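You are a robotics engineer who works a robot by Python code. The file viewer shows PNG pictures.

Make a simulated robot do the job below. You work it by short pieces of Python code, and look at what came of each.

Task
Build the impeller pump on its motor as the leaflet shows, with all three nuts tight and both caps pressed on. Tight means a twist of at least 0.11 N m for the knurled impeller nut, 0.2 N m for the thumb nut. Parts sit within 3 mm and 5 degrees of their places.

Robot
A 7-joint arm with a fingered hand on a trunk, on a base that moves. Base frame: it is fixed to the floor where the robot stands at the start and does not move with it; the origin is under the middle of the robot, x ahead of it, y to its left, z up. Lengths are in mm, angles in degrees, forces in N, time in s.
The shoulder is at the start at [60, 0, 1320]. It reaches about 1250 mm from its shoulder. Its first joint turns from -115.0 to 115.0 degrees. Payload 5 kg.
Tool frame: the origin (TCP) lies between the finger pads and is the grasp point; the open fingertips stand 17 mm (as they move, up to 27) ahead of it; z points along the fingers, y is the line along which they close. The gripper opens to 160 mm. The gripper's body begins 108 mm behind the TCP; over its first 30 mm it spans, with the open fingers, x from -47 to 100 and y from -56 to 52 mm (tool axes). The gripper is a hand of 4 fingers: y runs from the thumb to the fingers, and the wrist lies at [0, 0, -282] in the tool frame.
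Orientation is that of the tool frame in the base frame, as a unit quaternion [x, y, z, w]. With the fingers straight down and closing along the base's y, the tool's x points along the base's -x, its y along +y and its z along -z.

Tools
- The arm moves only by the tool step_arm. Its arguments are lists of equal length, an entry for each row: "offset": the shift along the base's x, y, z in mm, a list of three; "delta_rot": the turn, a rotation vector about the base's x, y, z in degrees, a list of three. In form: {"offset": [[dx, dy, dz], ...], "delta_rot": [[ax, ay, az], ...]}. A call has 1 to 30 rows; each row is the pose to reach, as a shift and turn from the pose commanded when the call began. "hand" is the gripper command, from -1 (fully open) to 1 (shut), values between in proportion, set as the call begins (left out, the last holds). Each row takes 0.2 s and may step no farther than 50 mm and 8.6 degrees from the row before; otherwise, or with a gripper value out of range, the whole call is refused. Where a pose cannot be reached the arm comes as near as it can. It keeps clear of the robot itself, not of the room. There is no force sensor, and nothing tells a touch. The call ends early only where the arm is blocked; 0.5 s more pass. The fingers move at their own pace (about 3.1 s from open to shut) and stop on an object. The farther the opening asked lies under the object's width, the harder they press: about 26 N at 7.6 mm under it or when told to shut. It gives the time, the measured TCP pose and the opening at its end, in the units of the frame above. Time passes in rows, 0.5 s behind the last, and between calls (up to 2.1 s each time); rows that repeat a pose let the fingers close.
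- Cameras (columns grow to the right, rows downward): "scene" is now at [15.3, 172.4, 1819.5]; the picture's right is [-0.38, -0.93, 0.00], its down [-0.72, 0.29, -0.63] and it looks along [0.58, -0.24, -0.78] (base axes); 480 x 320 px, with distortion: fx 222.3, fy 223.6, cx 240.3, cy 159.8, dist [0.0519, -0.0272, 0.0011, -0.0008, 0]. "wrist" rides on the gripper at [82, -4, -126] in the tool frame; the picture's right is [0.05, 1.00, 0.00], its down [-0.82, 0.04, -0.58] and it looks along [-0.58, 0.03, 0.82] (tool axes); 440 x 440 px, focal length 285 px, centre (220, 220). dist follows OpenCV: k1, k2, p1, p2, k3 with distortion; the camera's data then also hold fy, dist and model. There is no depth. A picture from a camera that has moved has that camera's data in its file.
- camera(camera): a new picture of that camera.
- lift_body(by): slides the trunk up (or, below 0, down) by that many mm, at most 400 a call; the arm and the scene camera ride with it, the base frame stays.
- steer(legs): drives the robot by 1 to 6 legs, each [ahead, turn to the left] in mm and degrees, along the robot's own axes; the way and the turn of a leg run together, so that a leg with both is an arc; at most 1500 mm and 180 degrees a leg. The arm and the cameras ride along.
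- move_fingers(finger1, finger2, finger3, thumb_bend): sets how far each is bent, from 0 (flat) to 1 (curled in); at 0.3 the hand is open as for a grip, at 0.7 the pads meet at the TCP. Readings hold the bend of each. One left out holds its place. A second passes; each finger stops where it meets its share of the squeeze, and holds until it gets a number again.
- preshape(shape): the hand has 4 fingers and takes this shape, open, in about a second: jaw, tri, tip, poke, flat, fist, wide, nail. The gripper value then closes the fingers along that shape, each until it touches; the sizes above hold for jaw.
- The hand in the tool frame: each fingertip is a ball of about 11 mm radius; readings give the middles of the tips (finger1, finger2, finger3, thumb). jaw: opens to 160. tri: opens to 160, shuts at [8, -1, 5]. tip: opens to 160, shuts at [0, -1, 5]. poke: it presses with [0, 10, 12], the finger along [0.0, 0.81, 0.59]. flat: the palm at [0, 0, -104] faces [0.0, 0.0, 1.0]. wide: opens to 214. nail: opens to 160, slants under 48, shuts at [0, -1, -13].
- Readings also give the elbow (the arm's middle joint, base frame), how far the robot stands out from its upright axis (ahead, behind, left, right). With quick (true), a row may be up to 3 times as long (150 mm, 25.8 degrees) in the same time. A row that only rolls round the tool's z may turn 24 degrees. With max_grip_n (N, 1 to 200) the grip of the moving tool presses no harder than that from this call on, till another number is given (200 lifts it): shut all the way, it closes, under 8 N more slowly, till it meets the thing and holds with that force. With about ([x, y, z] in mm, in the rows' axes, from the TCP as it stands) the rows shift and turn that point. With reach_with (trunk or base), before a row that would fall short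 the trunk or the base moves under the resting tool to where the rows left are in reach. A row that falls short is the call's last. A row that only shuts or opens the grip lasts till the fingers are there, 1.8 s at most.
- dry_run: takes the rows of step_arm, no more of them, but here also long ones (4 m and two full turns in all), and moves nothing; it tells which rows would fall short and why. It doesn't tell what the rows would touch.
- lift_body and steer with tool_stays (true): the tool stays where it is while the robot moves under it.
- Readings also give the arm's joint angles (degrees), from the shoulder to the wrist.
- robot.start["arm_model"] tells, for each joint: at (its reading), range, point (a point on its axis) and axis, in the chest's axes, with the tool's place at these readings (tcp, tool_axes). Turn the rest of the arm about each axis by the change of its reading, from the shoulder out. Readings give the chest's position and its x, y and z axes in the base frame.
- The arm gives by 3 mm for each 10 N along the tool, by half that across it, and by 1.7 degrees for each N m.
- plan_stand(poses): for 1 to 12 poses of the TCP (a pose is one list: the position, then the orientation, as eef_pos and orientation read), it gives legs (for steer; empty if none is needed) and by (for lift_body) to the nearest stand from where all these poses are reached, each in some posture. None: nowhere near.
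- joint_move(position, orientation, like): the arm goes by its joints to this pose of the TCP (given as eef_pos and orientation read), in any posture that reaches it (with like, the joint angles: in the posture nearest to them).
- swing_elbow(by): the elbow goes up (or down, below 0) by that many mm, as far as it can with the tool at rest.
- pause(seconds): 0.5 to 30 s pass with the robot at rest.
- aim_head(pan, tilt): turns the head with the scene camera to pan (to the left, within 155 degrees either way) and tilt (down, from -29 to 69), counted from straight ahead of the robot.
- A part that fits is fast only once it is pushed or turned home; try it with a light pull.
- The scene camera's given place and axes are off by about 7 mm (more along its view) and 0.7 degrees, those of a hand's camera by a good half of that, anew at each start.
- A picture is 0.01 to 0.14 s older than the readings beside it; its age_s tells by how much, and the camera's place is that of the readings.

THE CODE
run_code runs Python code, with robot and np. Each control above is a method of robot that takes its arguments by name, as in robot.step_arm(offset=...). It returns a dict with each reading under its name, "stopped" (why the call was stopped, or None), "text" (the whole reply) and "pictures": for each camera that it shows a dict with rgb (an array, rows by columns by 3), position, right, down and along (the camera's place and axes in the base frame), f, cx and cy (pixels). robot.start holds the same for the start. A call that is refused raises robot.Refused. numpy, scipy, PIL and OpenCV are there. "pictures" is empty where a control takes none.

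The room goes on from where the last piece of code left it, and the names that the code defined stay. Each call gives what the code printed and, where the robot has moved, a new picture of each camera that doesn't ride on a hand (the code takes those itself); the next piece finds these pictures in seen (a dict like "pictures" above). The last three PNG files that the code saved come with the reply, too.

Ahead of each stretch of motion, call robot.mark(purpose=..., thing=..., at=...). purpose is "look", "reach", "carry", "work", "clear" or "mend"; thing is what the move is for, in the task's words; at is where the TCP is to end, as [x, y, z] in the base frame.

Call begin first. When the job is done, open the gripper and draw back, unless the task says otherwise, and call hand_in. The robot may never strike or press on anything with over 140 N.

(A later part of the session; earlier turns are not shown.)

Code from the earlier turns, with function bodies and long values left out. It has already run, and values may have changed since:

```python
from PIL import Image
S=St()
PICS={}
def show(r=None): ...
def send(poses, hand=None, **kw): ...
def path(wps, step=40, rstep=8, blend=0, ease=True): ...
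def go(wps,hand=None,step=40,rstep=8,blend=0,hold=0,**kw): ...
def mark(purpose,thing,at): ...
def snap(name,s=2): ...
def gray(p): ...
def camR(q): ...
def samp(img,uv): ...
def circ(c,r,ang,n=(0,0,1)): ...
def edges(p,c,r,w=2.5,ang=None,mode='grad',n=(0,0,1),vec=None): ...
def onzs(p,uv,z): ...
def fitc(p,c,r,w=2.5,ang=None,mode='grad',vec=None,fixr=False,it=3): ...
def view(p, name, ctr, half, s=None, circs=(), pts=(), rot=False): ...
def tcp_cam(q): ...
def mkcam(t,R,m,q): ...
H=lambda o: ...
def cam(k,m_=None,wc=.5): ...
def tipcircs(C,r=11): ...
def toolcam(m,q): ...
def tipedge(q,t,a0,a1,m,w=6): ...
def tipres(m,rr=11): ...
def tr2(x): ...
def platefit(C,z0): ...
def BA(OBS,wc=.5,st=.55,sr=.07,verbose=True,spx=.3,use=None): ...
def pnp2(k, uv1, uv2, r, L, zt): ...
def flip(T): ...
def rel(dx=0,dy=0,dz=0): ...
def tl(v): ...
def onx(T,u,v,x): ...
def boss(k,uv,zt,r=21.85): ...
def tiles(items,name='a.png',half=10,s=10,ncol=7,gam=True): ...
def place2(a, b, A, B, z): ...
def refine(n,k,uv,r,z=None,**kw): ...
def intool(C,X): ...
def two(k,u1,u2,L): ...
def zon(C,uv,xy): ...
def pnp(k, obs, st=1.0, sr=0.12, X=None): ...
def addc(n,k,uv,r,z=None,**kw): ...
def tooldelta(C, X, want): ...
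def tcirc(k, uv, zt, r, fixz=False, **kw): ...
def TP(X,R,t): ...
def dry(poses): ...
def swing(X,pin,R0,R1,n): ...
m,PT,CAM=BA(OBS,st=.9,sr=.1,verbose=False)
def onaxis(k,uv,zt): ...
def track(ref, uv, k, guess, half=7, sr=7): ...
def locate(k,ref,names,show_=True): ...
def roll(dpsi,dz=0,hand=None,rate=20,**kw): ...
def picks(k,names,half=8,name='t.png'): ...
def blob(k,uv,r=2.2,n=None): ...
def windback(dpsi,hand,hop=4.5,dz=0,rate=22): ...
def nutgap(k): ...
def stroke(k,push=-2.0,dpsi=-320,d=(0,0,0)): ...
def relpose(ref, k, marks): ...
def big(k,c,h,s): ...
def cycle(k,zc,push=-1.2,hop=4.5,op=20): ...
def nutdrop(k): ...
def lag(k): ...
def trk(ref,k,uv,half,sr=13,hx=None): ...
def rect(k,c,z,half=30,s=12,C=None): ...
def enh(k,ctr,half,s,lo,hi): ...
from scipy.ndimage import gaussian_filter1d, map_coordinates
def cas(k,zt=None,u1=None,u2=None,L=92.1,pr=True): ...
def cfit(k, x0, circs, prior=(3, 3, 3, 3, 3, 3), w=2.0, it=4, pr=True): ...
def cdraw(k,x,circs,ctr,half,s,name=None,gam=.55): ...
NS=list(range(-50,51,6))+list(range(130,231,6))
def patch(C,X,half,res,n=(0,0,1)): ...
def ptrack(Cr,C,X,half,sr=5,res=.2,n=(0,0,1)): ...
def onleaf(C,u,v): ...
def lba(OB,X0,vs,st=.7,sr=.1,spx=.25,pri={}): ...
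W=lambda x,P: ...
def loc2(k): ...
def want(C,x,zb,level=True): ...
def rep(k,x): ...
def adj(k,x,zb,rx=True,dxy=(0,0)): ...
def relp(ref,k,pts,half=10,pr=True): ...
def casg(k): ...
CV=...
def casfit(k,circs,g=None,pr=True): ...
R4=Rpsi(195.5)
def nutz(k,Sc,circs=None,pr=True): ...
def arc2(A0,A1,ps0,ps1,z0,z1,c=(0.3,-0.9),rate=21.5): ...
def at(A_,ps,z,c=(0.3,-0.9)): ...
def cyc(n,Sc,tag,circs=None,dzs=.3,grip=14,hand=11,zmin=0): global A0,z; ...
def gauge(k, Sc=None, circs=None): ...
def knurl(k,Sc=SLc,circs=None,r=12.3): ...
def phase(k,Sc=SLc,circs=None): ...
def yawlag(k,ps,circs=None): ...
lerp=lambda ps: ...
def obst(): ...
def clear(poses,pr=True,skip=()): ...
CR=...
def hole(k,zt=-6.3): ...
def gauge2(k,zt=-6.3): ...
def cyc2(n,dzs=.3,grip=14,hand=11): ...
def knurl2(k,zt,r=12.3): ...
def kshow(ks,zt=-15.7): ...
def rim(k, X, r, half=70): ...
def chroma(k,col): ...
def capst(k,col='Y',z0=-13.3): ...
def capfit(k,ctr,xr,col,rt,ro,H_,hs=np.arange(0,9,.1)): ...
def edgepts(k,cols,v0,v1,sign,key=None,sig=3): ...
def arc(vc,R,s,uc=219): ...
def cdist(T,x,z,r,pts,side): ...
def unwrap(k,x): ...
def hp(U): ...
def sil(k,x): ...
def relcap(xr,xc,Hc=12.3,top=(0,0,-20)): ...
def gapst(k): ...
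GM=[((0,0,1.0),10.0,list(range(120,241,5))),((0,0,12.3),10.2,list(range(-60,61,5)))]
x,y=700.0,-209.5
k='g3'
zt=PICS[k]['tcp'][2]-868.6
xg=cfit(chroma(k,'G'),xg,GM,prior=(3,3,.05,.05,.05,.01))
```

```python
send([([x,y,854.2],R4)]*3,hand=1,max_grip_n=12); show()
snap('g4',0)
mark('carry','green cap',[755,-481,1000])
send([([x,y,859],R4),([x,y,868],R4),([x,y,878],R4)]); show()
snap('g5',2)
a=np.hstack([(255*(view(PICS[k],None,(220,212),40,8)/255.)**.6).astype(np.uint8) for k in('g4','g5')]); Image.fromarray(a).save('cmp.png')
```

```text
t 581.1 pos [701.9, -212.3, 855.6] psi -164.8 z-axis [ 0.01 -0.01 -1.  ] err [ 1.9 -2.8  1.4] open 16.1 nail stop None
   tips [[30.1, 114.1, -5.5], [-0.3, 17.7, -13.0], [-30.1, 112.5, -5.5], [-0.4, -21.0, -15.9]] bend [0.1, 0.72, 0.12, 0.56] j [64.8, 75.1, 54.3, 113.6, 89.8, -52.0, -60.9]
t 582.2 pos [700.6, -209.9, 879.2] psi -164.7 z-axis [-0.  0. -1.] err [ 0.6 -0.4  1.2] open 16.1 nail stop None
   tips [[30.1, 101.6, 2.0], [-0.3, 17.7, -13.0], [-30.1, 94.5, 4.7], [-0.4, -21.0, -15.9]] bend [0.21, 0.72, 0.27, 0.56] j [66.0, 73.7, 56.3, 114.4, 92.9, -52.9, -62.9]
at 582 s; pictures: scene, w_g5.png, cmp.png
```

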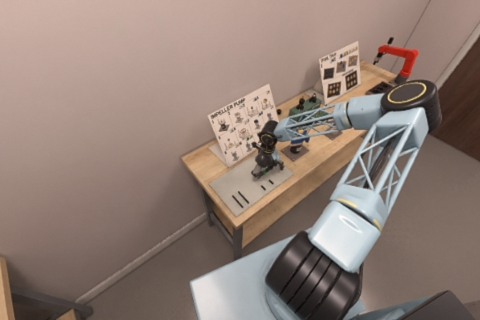

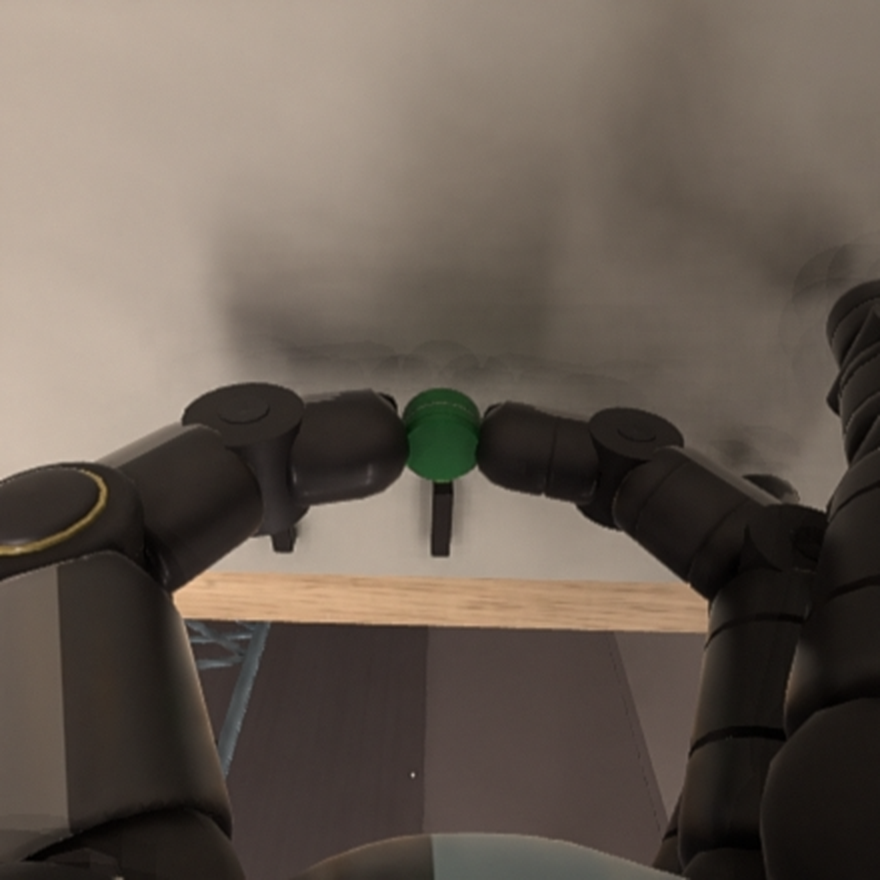

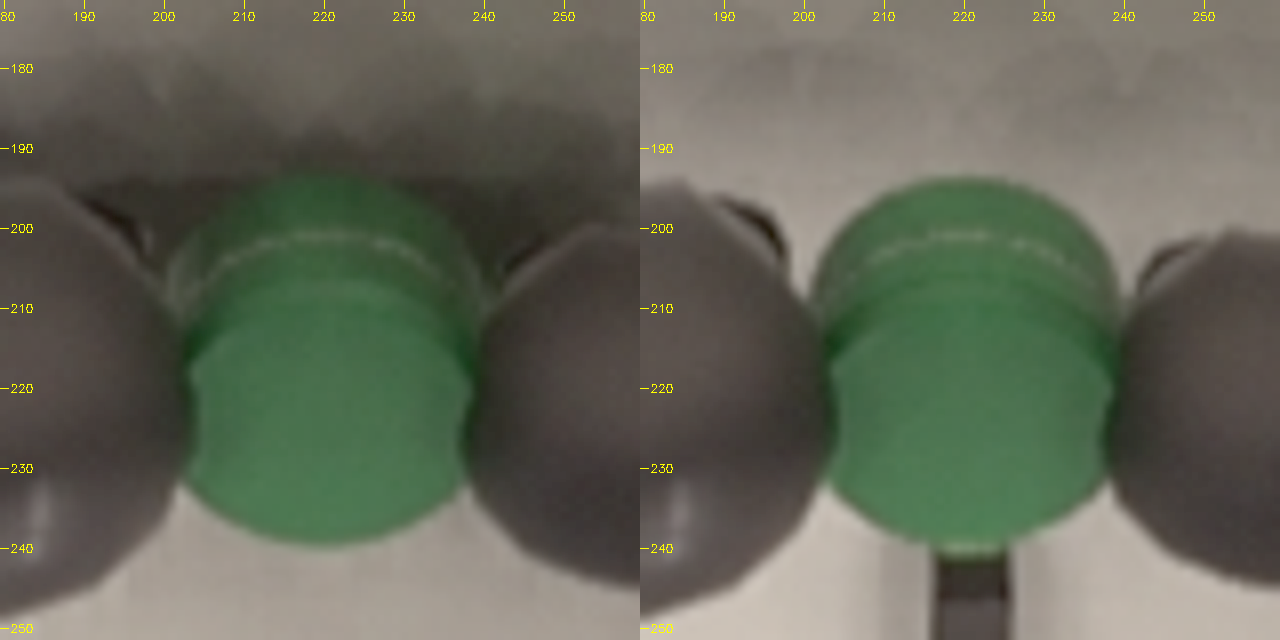

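```python
T=toolcam(m,PICS['g5'])
GM2=[((0,0,1.0),9.85,list(range(130,231,5))),((0,0,12.3),9.85,list(range(-60,61,5)))]
for k in('g3','g4','g5'):
    xg=cfit(chroma(k,'G'),[-1.3,-.3 if k!='g3' else -1.7,-13.5,0,0,0],GM2,prior=(3,3,.4,1,4,.01)); 
OUT=np.array([755,-481,993.8])
dst=OUT+[0,0,12]-R4.apply([xg[0],xg[1],0])
wp=[([703,-222,960],R4),([712,-262,1036],R4),([dst[0]-2,dst[1]+10,1036],R4),(dst,R4)]
ps=path(wp,step=44,blend=22)
for p,R in ps: print(np.round(p))
clear(ps); dry(ps); print(CV,CR,NS)
```

```text
g3c pose [ -1.21  -1.81 -13.54  -1.38   1.78  -0.  ] sd [0.22 0.24 0.27 1.72 1.23 0.01] dr [0. 0.] res 0.12
g4c pose [  0.68  -0.61 -15.84  -0.42  -3.68   0.  ] sd [0.39 0.11 0.44 0.84 1.51 0.01] dr [0.03 0.03] res 0.11
g5c pose [ -1.04  -0.5  -13.64  -1.03  -4.76  -0.  ] sd [0.31 0.11 0.32 0.76 1.5  0.01] dr [-0.02  0.05] res 0.09
[ 701. -213.  903.]
[ 702. -220.  943.]
[ 706. -233.  982.]
[ 710. -253. 1018.]
[ 716. -283. 1036.]
[ 724. -324. 1036.]
[ 733. -364. 1036.]
[ 741. -405. 1036.]
[ 749. -446. 1036.]
[ 755. -476. 1021.]
[ 756. -481. 1006.]
least clearance (np.float64(-0.2), (0, 0, 0), 1, array([ 756., -481., 1006.]))
every row is in reach
fingertips at the last pose, as now bent (base frame): [[813.0, -571.0, 1004.0], [761.0, -498.0, 1019.0], [753.0, -581.0, 1002.0], [751.0, -461.0, 1021.0]]
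[((0, 0, -20), 8.5, range(0, 360, 8)), ((0, 0, -20), 11.55, range(0, 360, 8)), ((15.97, 44.33, -12), 4.62, range(0, 360, 8)), ((16.1, 43.93, -12), 7.33, range(0, 360, 8)), ((0, 0, 0), 29.43, [72, 75, 78, 81, 84, 87, 90, 93, 96, 99, 102, 105, 108, -108, -105, -102, -99, -96, -93, -90, -87, -84, -81, -78, -75, -72])] [((46.05, 0, 0), 10.5, range(-70, 71, 5)), ((46.05, 0, 0), 10.5, range(-66, 71, 5)), ((15.97, 44.33, -12), 4.62, range(0, 360, 8)), ((16.1, 43.93, -12), 7.33, range(60, 250, 8)), ((0, 0, 0), 29.43, range(-108, -71, 3))] [-50, -44, -38, -32, -26, -20, -14, -8, -2, 4, 10, 16, 22, 28, 34, 40, 46, 130, 136, 142, 148, 154, 160, 166, 172, 178, 184, 190, 196, 202, 208, 214, 220, 226]
at 582 s; pictures: scene
```

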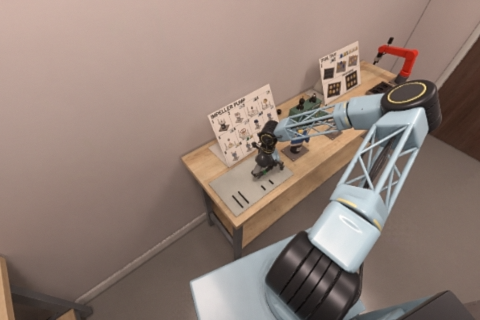

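```python
c=clear(ps,skip=('tips',))
if c>5:
    mark('carry','green cap',dst)
    send(ps); show(); snap('g6',2)
```

```text
least clearance (np.float64(11.5), (30, 93, 6), 7, array([ 733., -364., 1036.]))
t 584.9 pos [757.1, -481.5, 1007.2] psi -164.6 z-axis [-0.    0.01 -1.  ] err [ 1.  -0.3  1.4] open 16.0 nail stop None
   tips [[30.2, 94.4, 6.0], [-0.3, 17.7, -13.0], [-30.1, 94.5, 4.7], [-0.4, -21.0, -15.9]] bend [0.26, 0.72, 0.27, 0.56] j [75.9, 72.4, 65.0, 85.9, 111.3, -67.7, -103.6]
at 585 s; pictures: scene, w_g6.png
```

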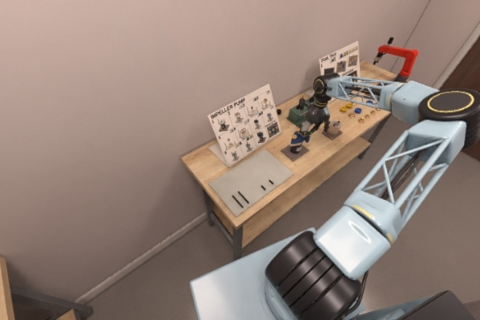

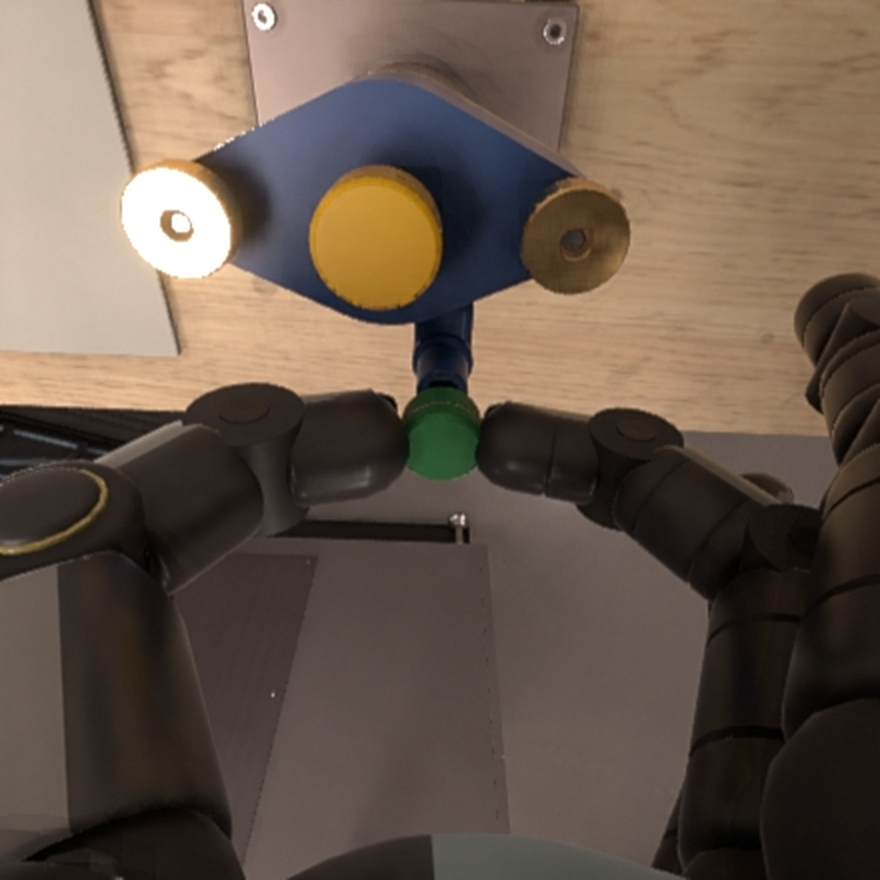

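```python
CG=[((45.8,0.6,-15.6),3.7,range(0,360,8)),((-46.5,0.2,-15.6),3.7,range(0,360,8)),((45.8,0.6,-15.6),12.15,range(-20,171,8)),((-46.5,0.2,-15.6),12.15,range(60,250,8)),
    ((0,0,0),29.43,[75,78,81,84,87,90,93,96,99,102,105,108,-108,-105,-102,-99,-96,-93,-90,-87,-84,-81,-78,-75,-72]),((0,0,-24),13.9,range(40,200,8))]
k='g6'; print(casg(k)); xr=casfit(k,CG)
ot=W(xr,[16.05,44.1,-12]); print('outlet top in tool',np.round(ot,2))
xg=cfit(chroma(k,'G'),[-1.3,-.4,-13.5,0,0,0],GM2,prior=(3,3,.4,1,1,.01))
a=cdraw(k,xr,CG+[((16.05,44.1,-12),7.35,range(0,360,10))],(190,135),135,4,'cmp.png')
b=cdraw(k,xr,[((16.05,44.1,-12),7.35,range(0,360,15)),((16.05,44.1,-12),4.62,range(0,360,15))],(221,196),48,10,'cmp2.png',gam=.45)
```

```text
[ 42.49 -17.36  25.73  -0.26   0.37  89.35]
g6 pose [ 42.35 -16.89  25.29  -1.03   0.39  89.14] sd [0.02 0.02 0.05 0.11 0.05 0.03] dr [ 0.09 -0.07 -0.03  0.07 -0.05  0.28] res 0.24
outlet top in tool [-1.42 -0.37 12.71]
g6c pose [ -1.1   -0.48 -13.63  -0.49  -3.72  -0.  ] sd [0.43 0.14 0.41 1.01 1.98 0.01] dr [ 0.13 -0.13] res 0.16
at 585 s; pictures: cmp.png, cmp2.png
```

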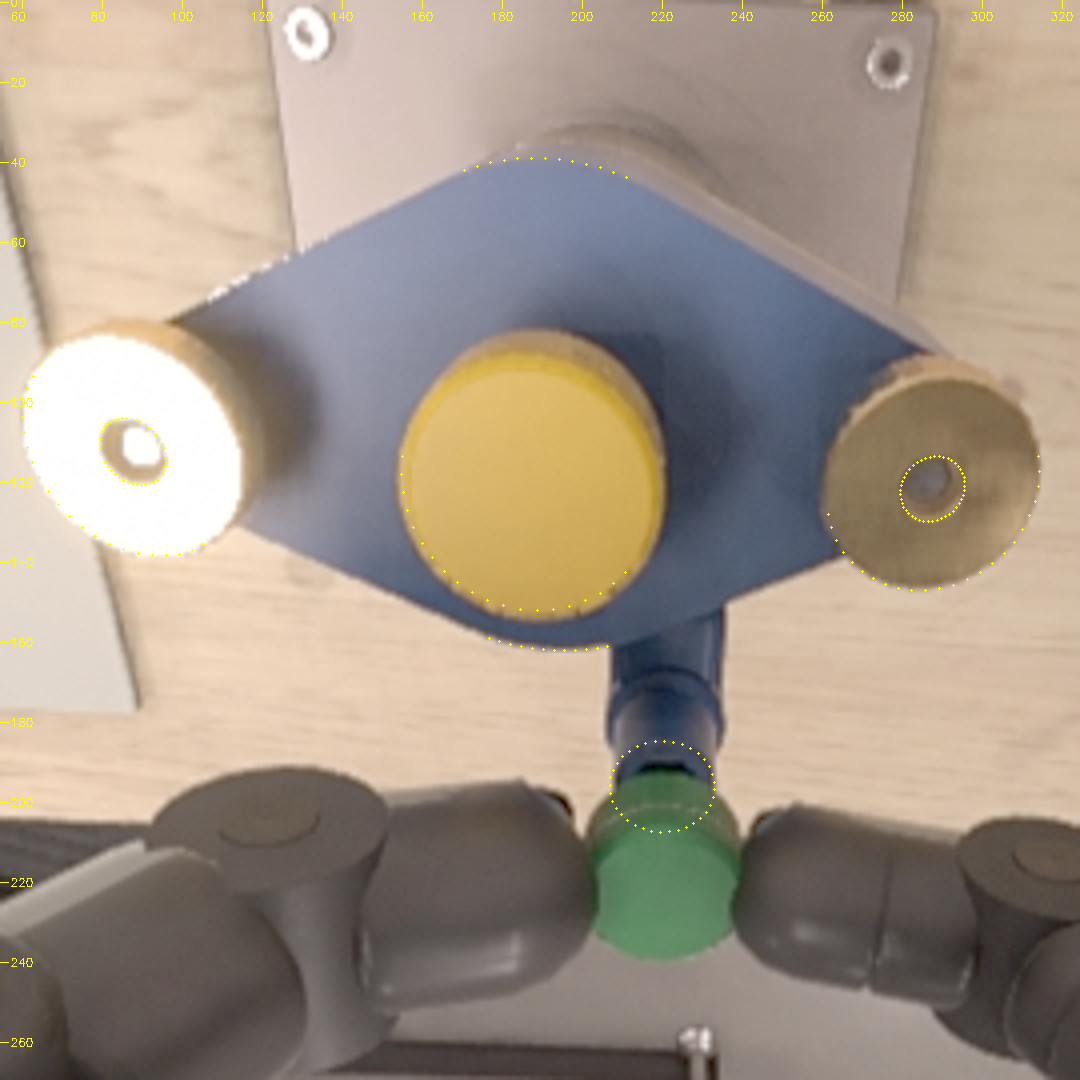

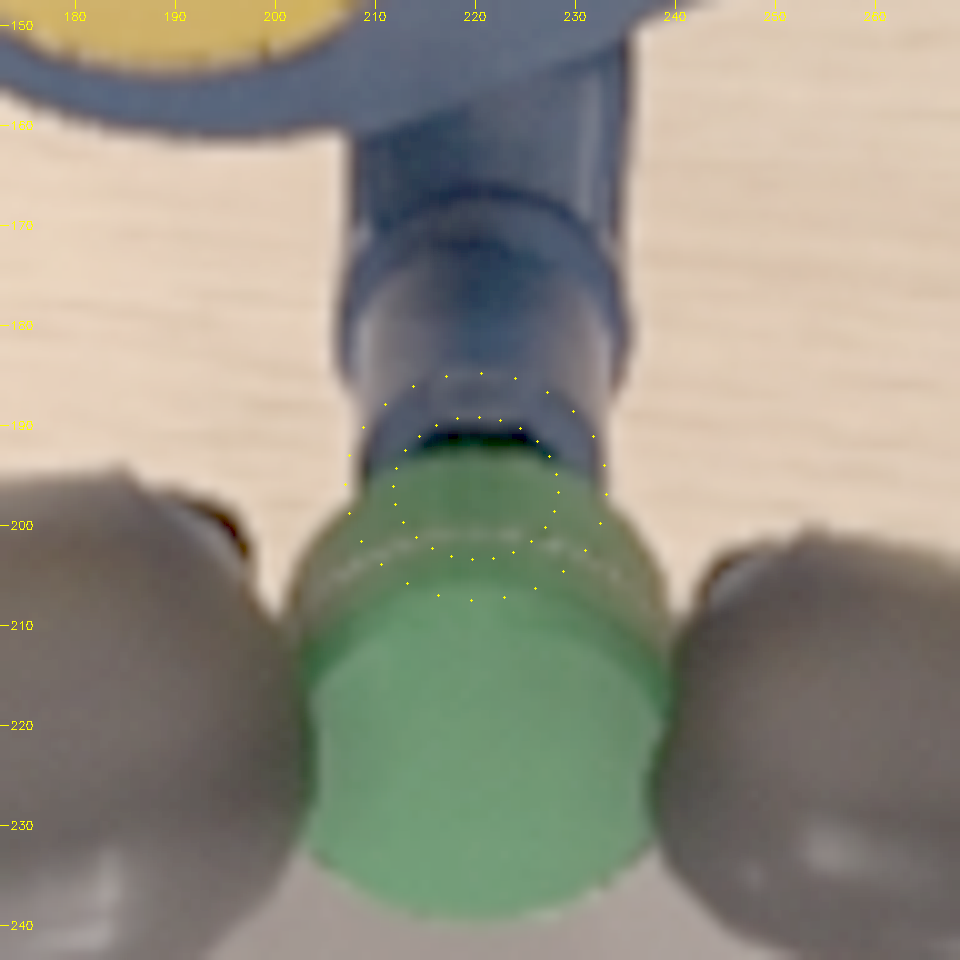

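```python
x,y=S.cp[0]-.2,S.cp[1]-.3
mark('carry','green cap',[x,y,986])
send([([x,y,z],R4) for z in (1000,996,994.8)]); show(); snap('g7',2)
k='g7'; xr=casfit(k,CG); ot=W(xr,[16.05,44.1,-12]); print('outlet top in tool',np.round(ot,2))
xg=cfit(chroma(k,'G'),[-1.3,-.4,-13.5,0,0,0],GM2,prior=(3,3,.1,.3,.3,.01))
b=cdraw(k,xr,[((16.05,44.1,-12),7.35,range(0,360,15)),((16.05,44.1,3),7.35,range(0,360,15))],(221,200),48,10,'cmp2.png',gam=.45)
```

```text
t 586.0 pos [757.1, -483.0, 994.8] psi -164.7 z-axis [-0.    0.01 -1.  ] err [ 1.2 -1.5  0. ] open 16.0 nail stop None
   tips [[30.2, 94.4, 6.0], [-0.3, 17.7, -13.0], [-30.1, 94.5, 4.7], [-0.4, -21.0, -15.9]] bend [0.26, 0.72, 0.27, 0.56] j [75.7, 73.1, 64.3, 85.8, 110.6, -67.0, -103.3]
g7 pose [ 42.94 -17.34  14.23  -0.6    0.23  89.1 ] sd [0.02 0.02 0.05 0.09 0.06 0.03] dr [-0.04  0.    0.05  0.    0.    0.28] res 0.19
outlet top in tool [-0.86 -0.71  1.9 ]
g7c pose [ -0.94  -0.47 -13.54   0.23  -1.43   0.  ] sd [0.25 0.07 0.11 0.42 1.62 0.01] dr [0.55 0.01] res 0.23
at 586 s; pictures: scene, w_g7.png, cmp2.png
```

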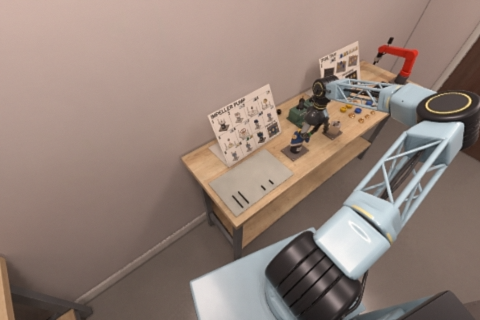

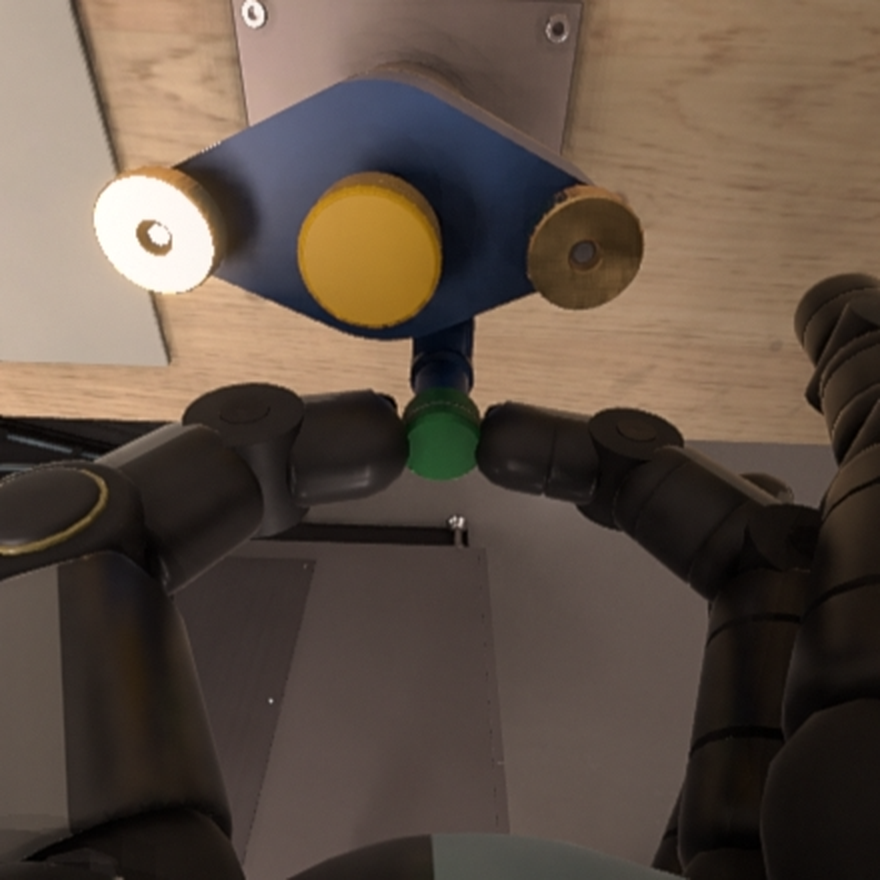

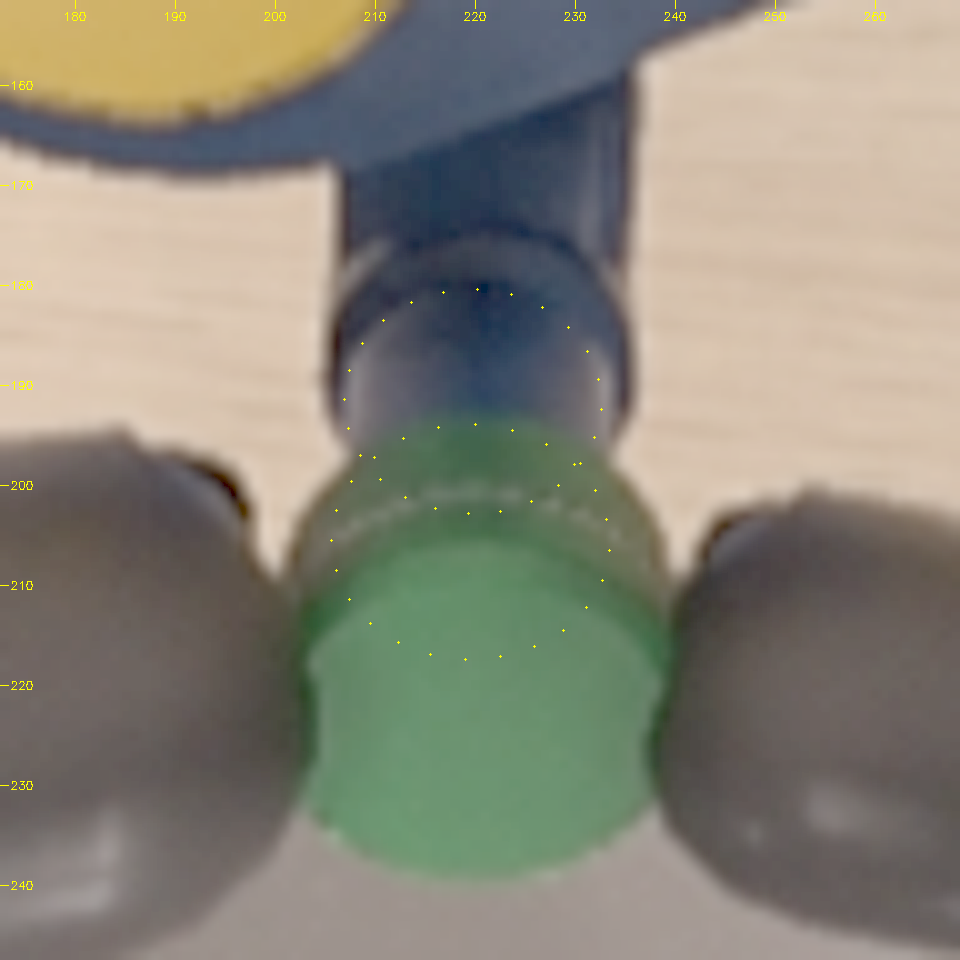

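```python
def gst(k):
    xr=casfit(k,CG,pr=False); ot=W(xr,[16.05,44.1,-12]); T=toolcam(m,PICS[k])
    G=np.asarray(PICS[chroma(k,'G')]['rgb'])[...,0]; vs=np.arange(183,202,.1)
    p=np.mean([map_coordinates(G,[vs,np.full_like(vs,u)],order=1) for u in np.arange(217,224)],0); v=vs[np.argmax(np.gradient(gaussian_filter1d(p,5)))]
    P=onx(T,220,v,ot[0]-.4+9.85)
    print(k,'outlet top',np.round(ot,2),'TCP z by picture %.1f lag %.1f'%(993.3+ot[2],993.3+ot[2]-S.cp[2]),'foot row %.1f z %.2f depth %.2f'%(v,P[2],P[2]-ot[2])); return xr
gst('g7')
mark('work','green cap',[x,y,984])
send([([x,y,z],R4) for z in (992,989,986,984)]); show(); snap('g8',2); xr=gst('g8')
a=np.hstack([(255*(view(PICS[k],None,(220,205),42,8)/255.)**.5).astype(np.uint8) for k in('g7','g8')]); Image.fromarray(a).save('cmp.png')
```

```text
g7 outlet top [-0.86 -0.71  1.9 ] TCP z by picture 995.2 lag 0.4 foot row 192.6 z -0.29 depth -2.19
t 587.1 pos [756.0, -481.2, 986.1] psi -164.6 z-axis [-0.  0. -1.] err [0.1 0.3 2.1] open 16.0 nail stop None
   tips [[30.2, 94.4, 6.0], [-0.3, 17.7, -13.0], [-30.1, 94.5, 4.7], [-0.4, -21.0, -15.9]] bend [0.26, 0.72, 0.27, 0.56] j [75.6, 73.7, 63.8, 85.8, 110.1, -66.4, -103.2]
g8 outlet top [-0.77 -0.47 -8.16] TCP z by picture 985.1 lag 1.1 foot row 192.1 z 0.06 depth 8.23
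at 587 s; pictures: scene, w_g8.png, cmp.png
```

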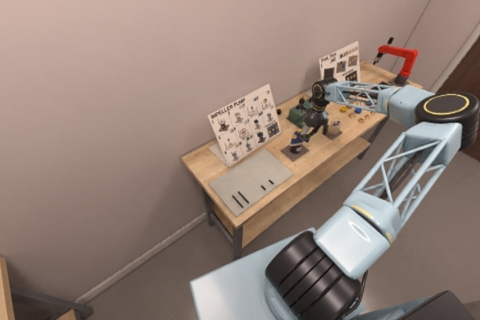

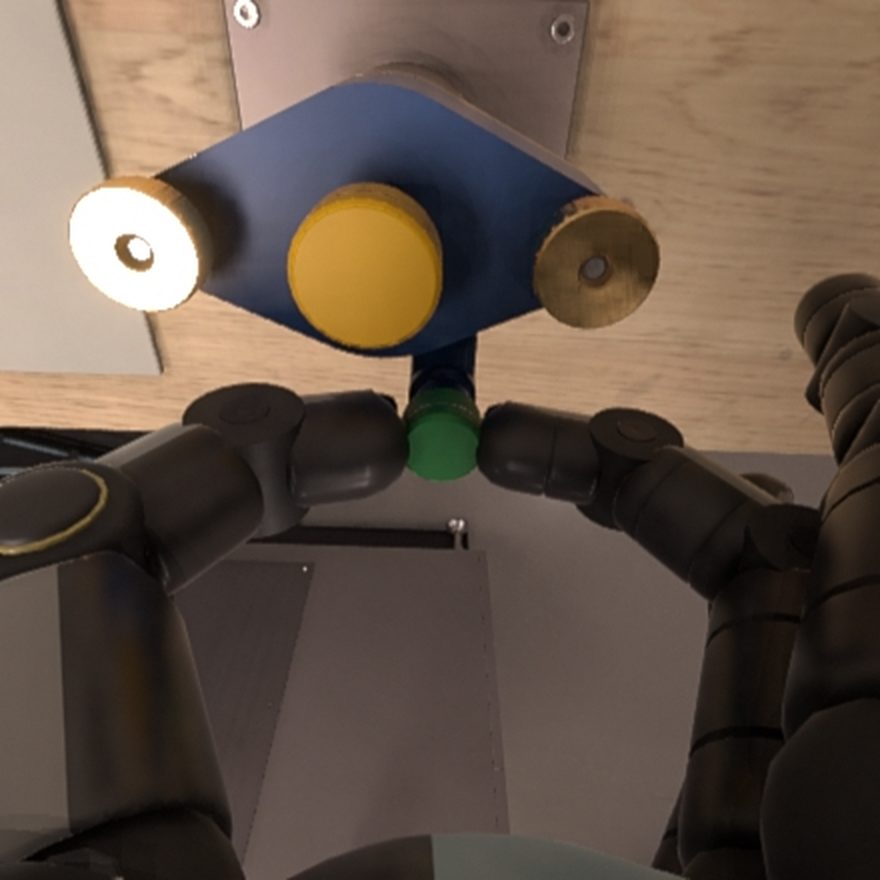

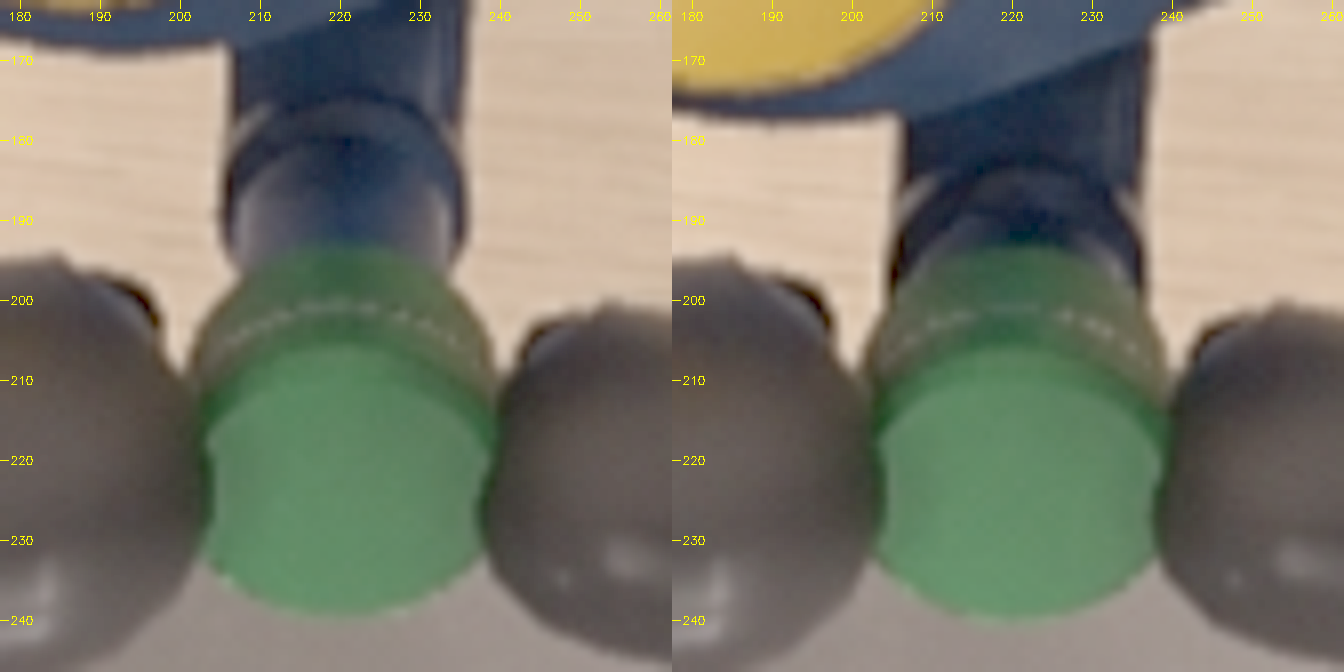

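```python
send([([x,y,z],R4) for z in (983.5,982,980)],hand=1,max_grip_n=17); show(); snap('g9',2); xr=gst('g9')
a=np.hstack([(255*(view(PICS[k],None,(220,205),42,8)/255.)**.5).astype(np.uint8) for k in('g8','g9')]); Image.fromarray(a).save('cmp.png')
```

```text
t 587.8 pos [756.2, -481.7, 984.1] psi -164.6 z-axis [-0.  0. -1.] err [ 0.3 -0.2  4.1] open 16.6 nail stop None
   tips [[30.2, 94.4, 6.0], [-0.3, 17.7, -13.0], [-30.1, 94.5, 4.7], [-0.5, -20.2, -15.7]] bend [0.26, 0.72, 0.27, 0.56] j [75.5, 73.9, 63.7, 85.7, 109.9, -66.2, -103.2]
g9 outlet top [-1.03 -0.76 -9.83] TCP z by picture 983.5 lag 3.5 foot row 193.6 z -0.98 depth 8.85
at 588 s; pictures: scene, w_g9.png, cmp.png
```

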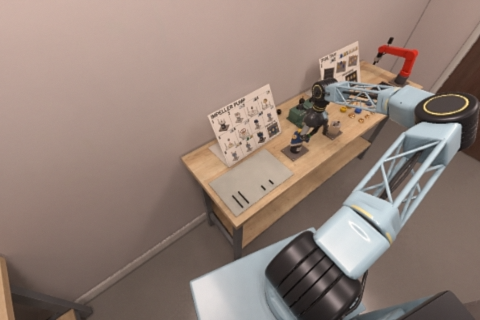

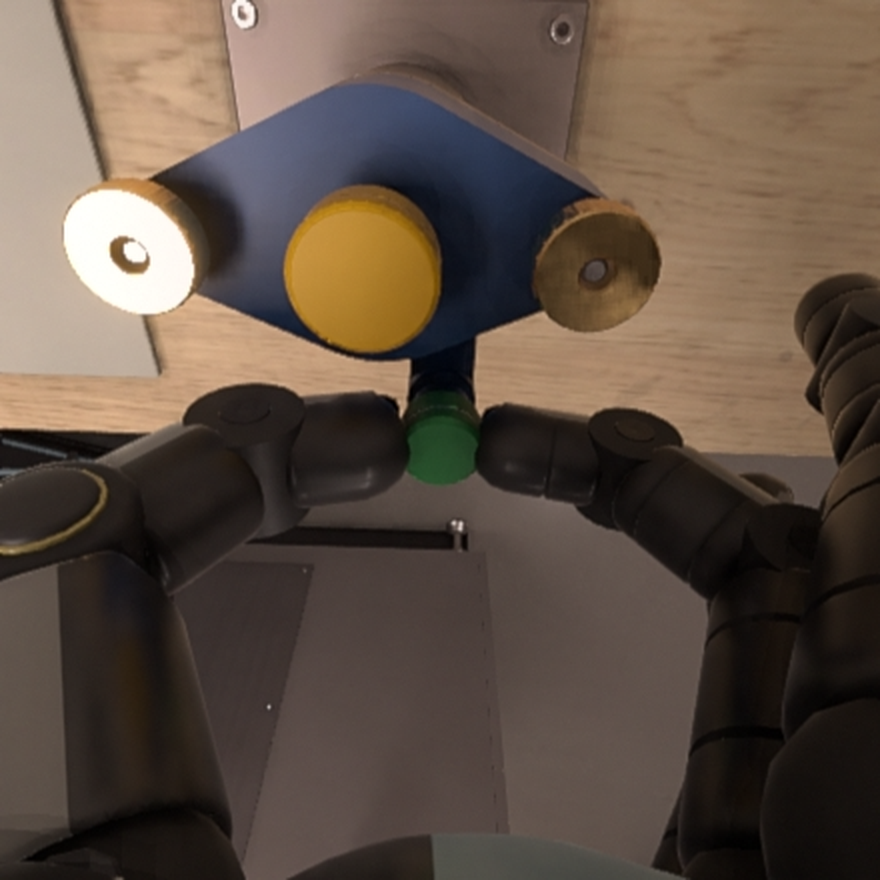

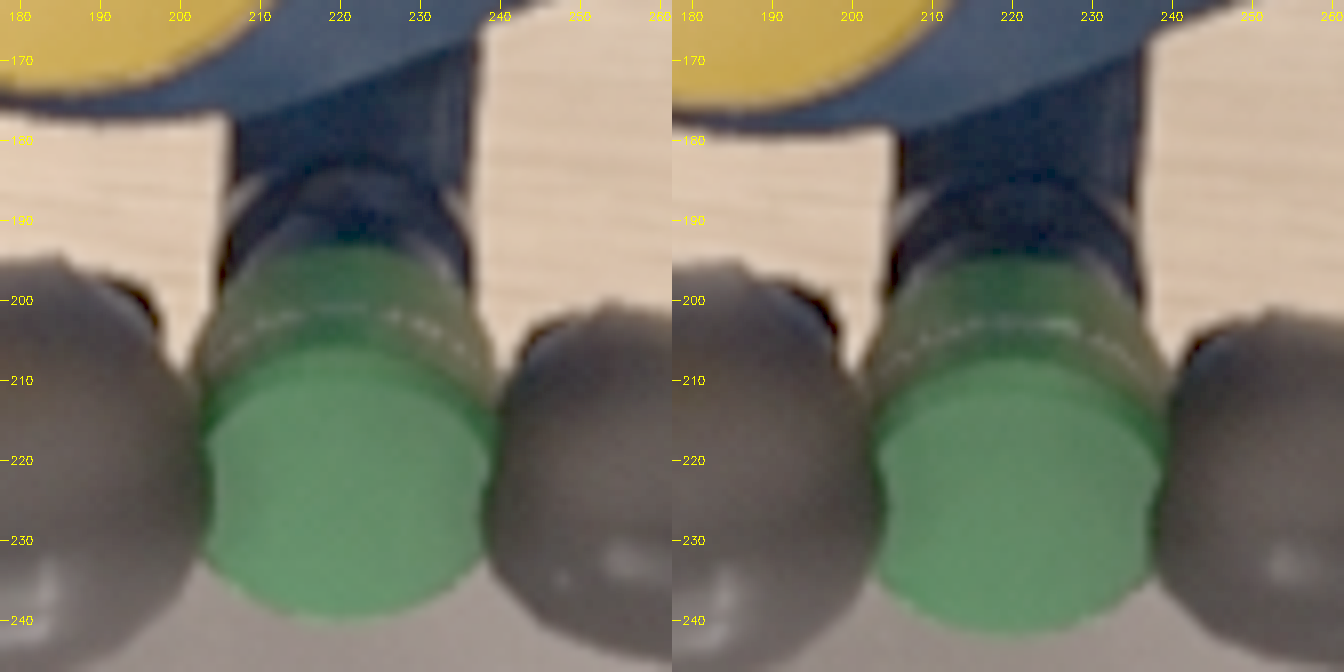

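```python
send([([x,y,977.8],R4)]); show(); snap('g10',2); xr=gst('g10')
a=np.hstack([(255*(view(PICS[k],None,(220,205),42,8)/255.)**.5).astype(np.uint8) for k in('g9','g10')]); Image.fromarray(a).save('cmp.png')
```

```text
t 588.5 pos [758.0, -480.9, 982.6] psi -164.6 z-axis [-0.  0. -1.] err [2.1 0.6 4.8] open 14.5 nail stop None
   tips [[30.2, 94.4, 6.0], [0.3, 14.6, -14.8], [-30.1, 94.5, 4.7], [0.3, -18.2, -15.7]] bend [0.26, 0.74, 0.27, 0.57] j [75.4, 74.0, 63.6, 85.5, 109.9, -66.2, -103.2]
g10 outlet top [ -1.53  -1.29 -12.12] TCP z by picture 981.2 lag 3.4 foot row 196.5 z -2.97 depth 9.15
at 588 s; pictures: scene, w_g10.png, cmp.png
```

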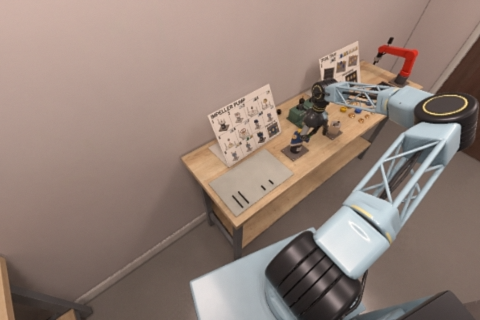

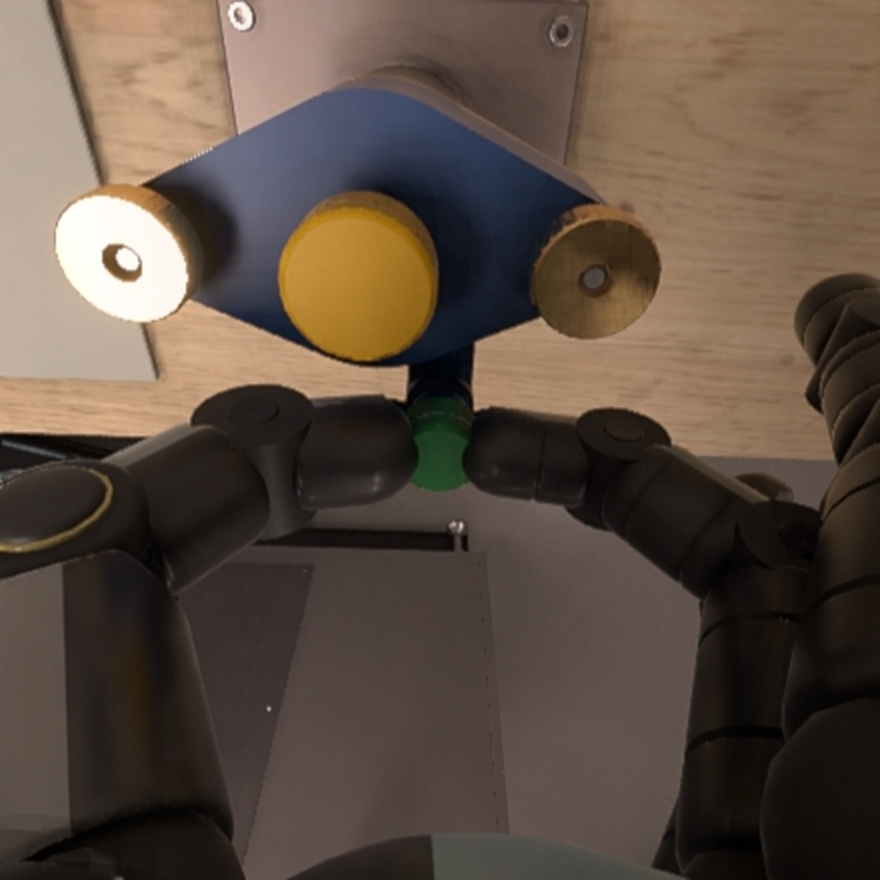

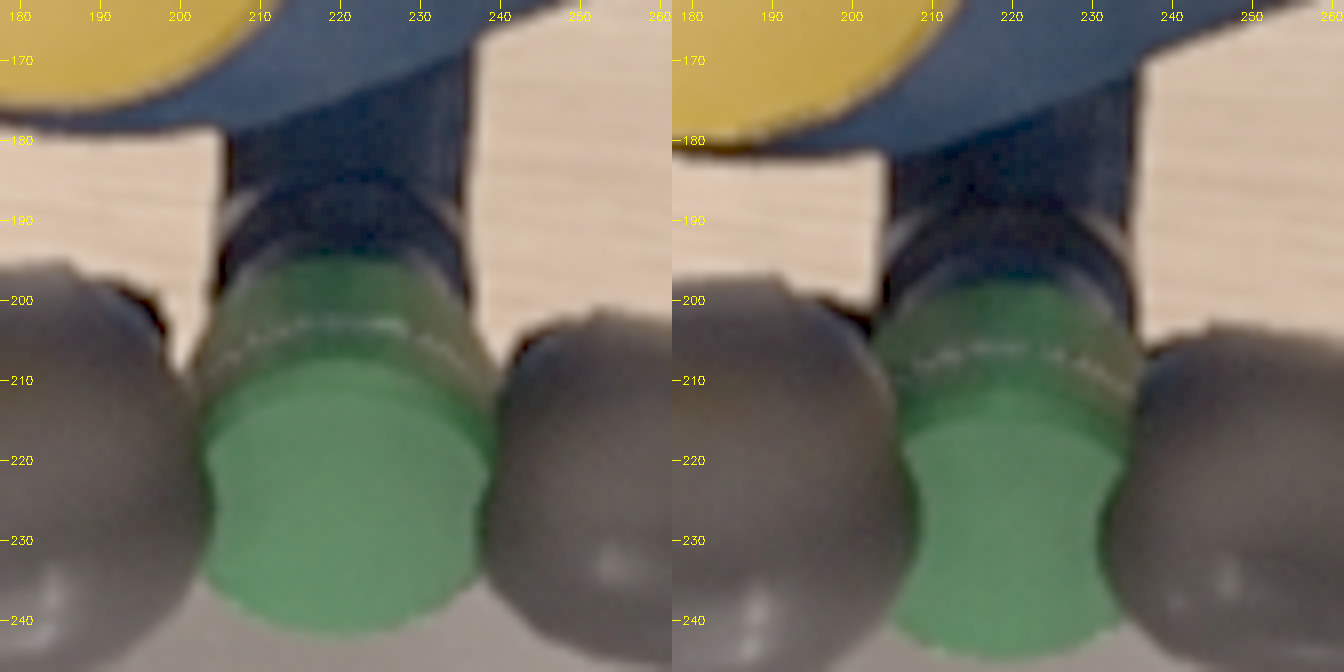

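```python
send([([x,y,z],R4) for z in (981,984,985.8)],hand=1,max_grip_n=12); show(); snap('g11',2); xr=gst('g11')
a=np.hstack([(255*(view(PICS[k],None,(220,205),42,8)/255.)**.5).astype(np.uint8) for k in('g10','g11')]); Image.fromarray(a).save('cmp.png')
```

```text
t 589.5 pos [763.2, -479.3, 989.6] psi -164.4 z-axis [ 0.  0. -1.] err [7.3 2.2 3.8] open 7.7 nail stop None
   tips [[30.2, 94.4, 6.0], [-0.2, 11.4, -15.5], [-30.1, 94.5, 4.7], [-0.2, -15.3, -16.3]] bend [0.26, 0.75, 0.27, 0.88] j [75.3, 73.8, 64.7, 85.3, 110.0, -67.2, -103.3]
g11 outlet top [-7.43 -0.22 -4.14] TCP z by picture 989.2 lag 3.4 foot row 199.7 z 3.63 depth 7.77
at 589 s; pictures: scene, w_g11.png, cmp.png
```

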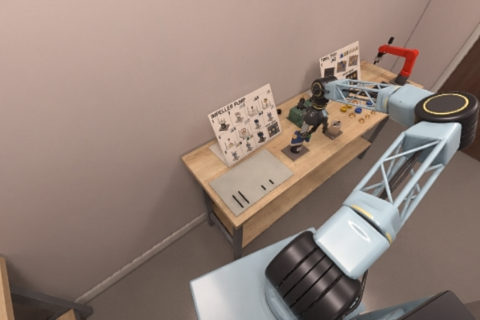

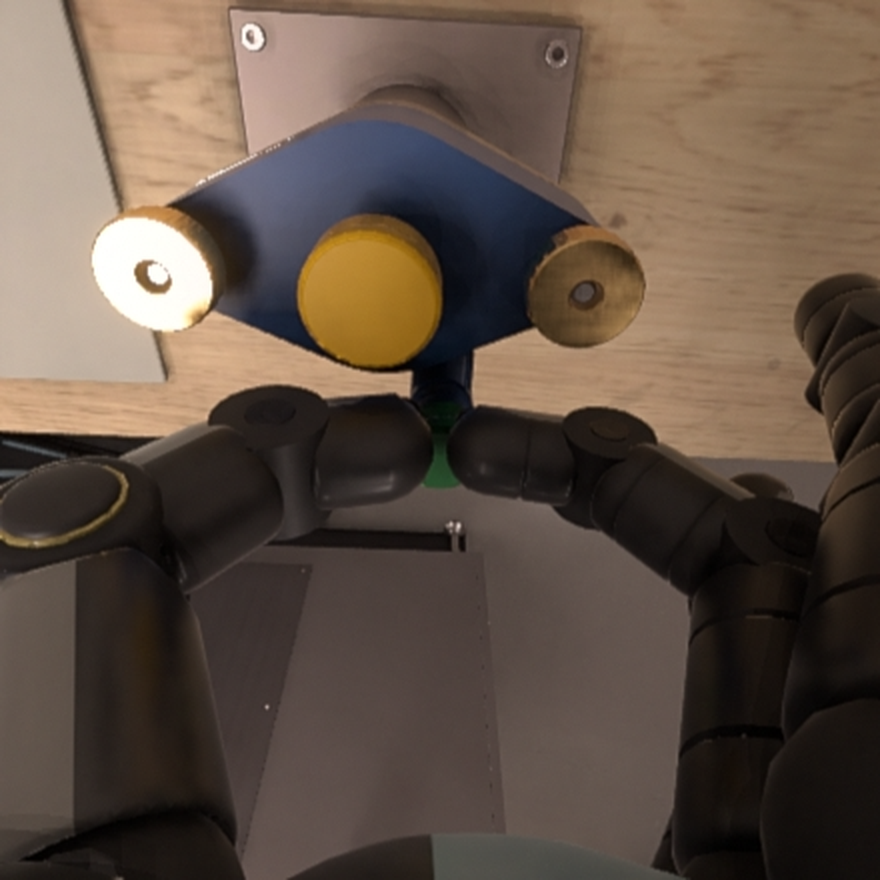

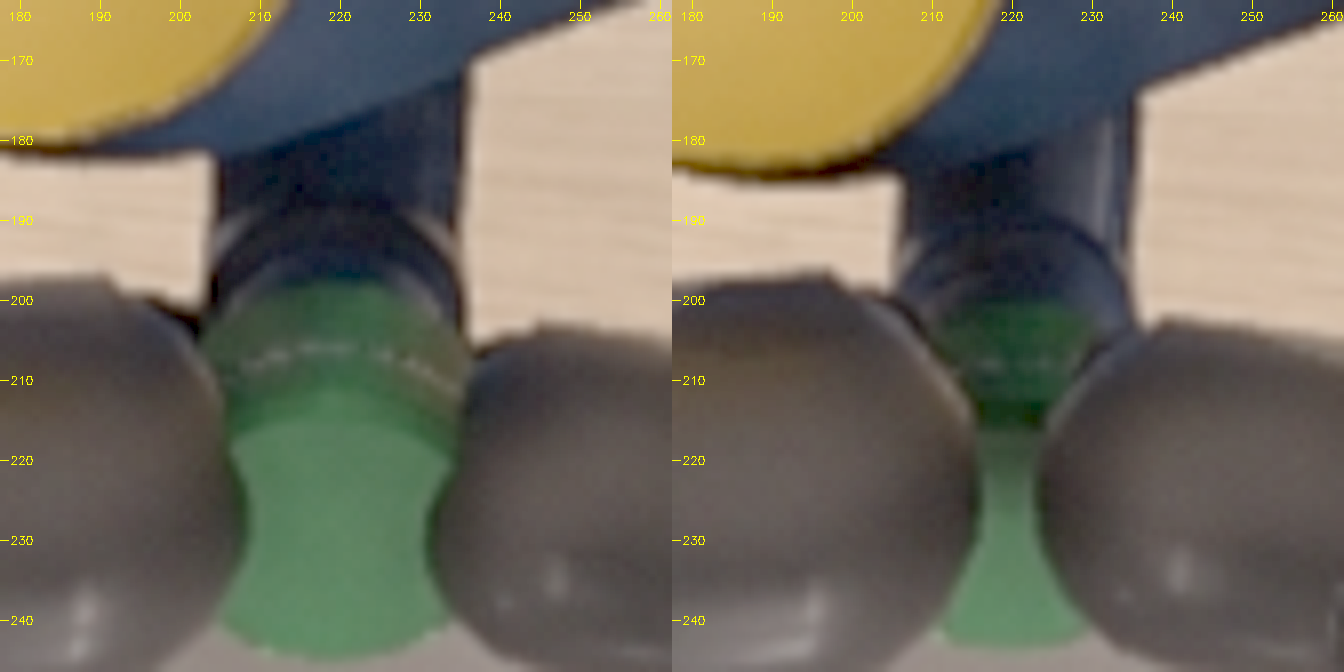

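```python
mark('mend','green cap',[x,y,986])
send([([x,y,985.8],R4)],hand=H(28),max_grip_n=200); show(); snap('g12',2); xr=gst('g12')
a=np.hstack([(255*(view(PICS[k],None,(220,205),42,8)/255.)**.5).astype(np.uint8) for k in('g8','g12')]); Image.fromarray(a).save('cmp.png')
```

```text
t 591.2 pos [762.2, -487.2, 989.0] psi -164.9 z-axis [ 0.  0. -1.] err [ 6.3 -5.7  3.2] open 28.6 nail stop None
   tips [[29.9, 124.0, -14.3], [0.3, 24.9, -12.2], [-29.7, 123.6, -14.8], [-1.1, -24.0, -17.1]] bend [0.02, 0.68, 0.03, 0.54] j [75.5, 73.9, 64.6, 84.8, 110.0, -67.3, -103.5]
g12 outlet top [-4.59 -6.58 -6.2 ] TCP z by picture 987.1 lag 1.3 foot row 200.8 z -2.07 depth 4.13
at 591 s; pictures: scene, w_g12.png, cmp.png
```

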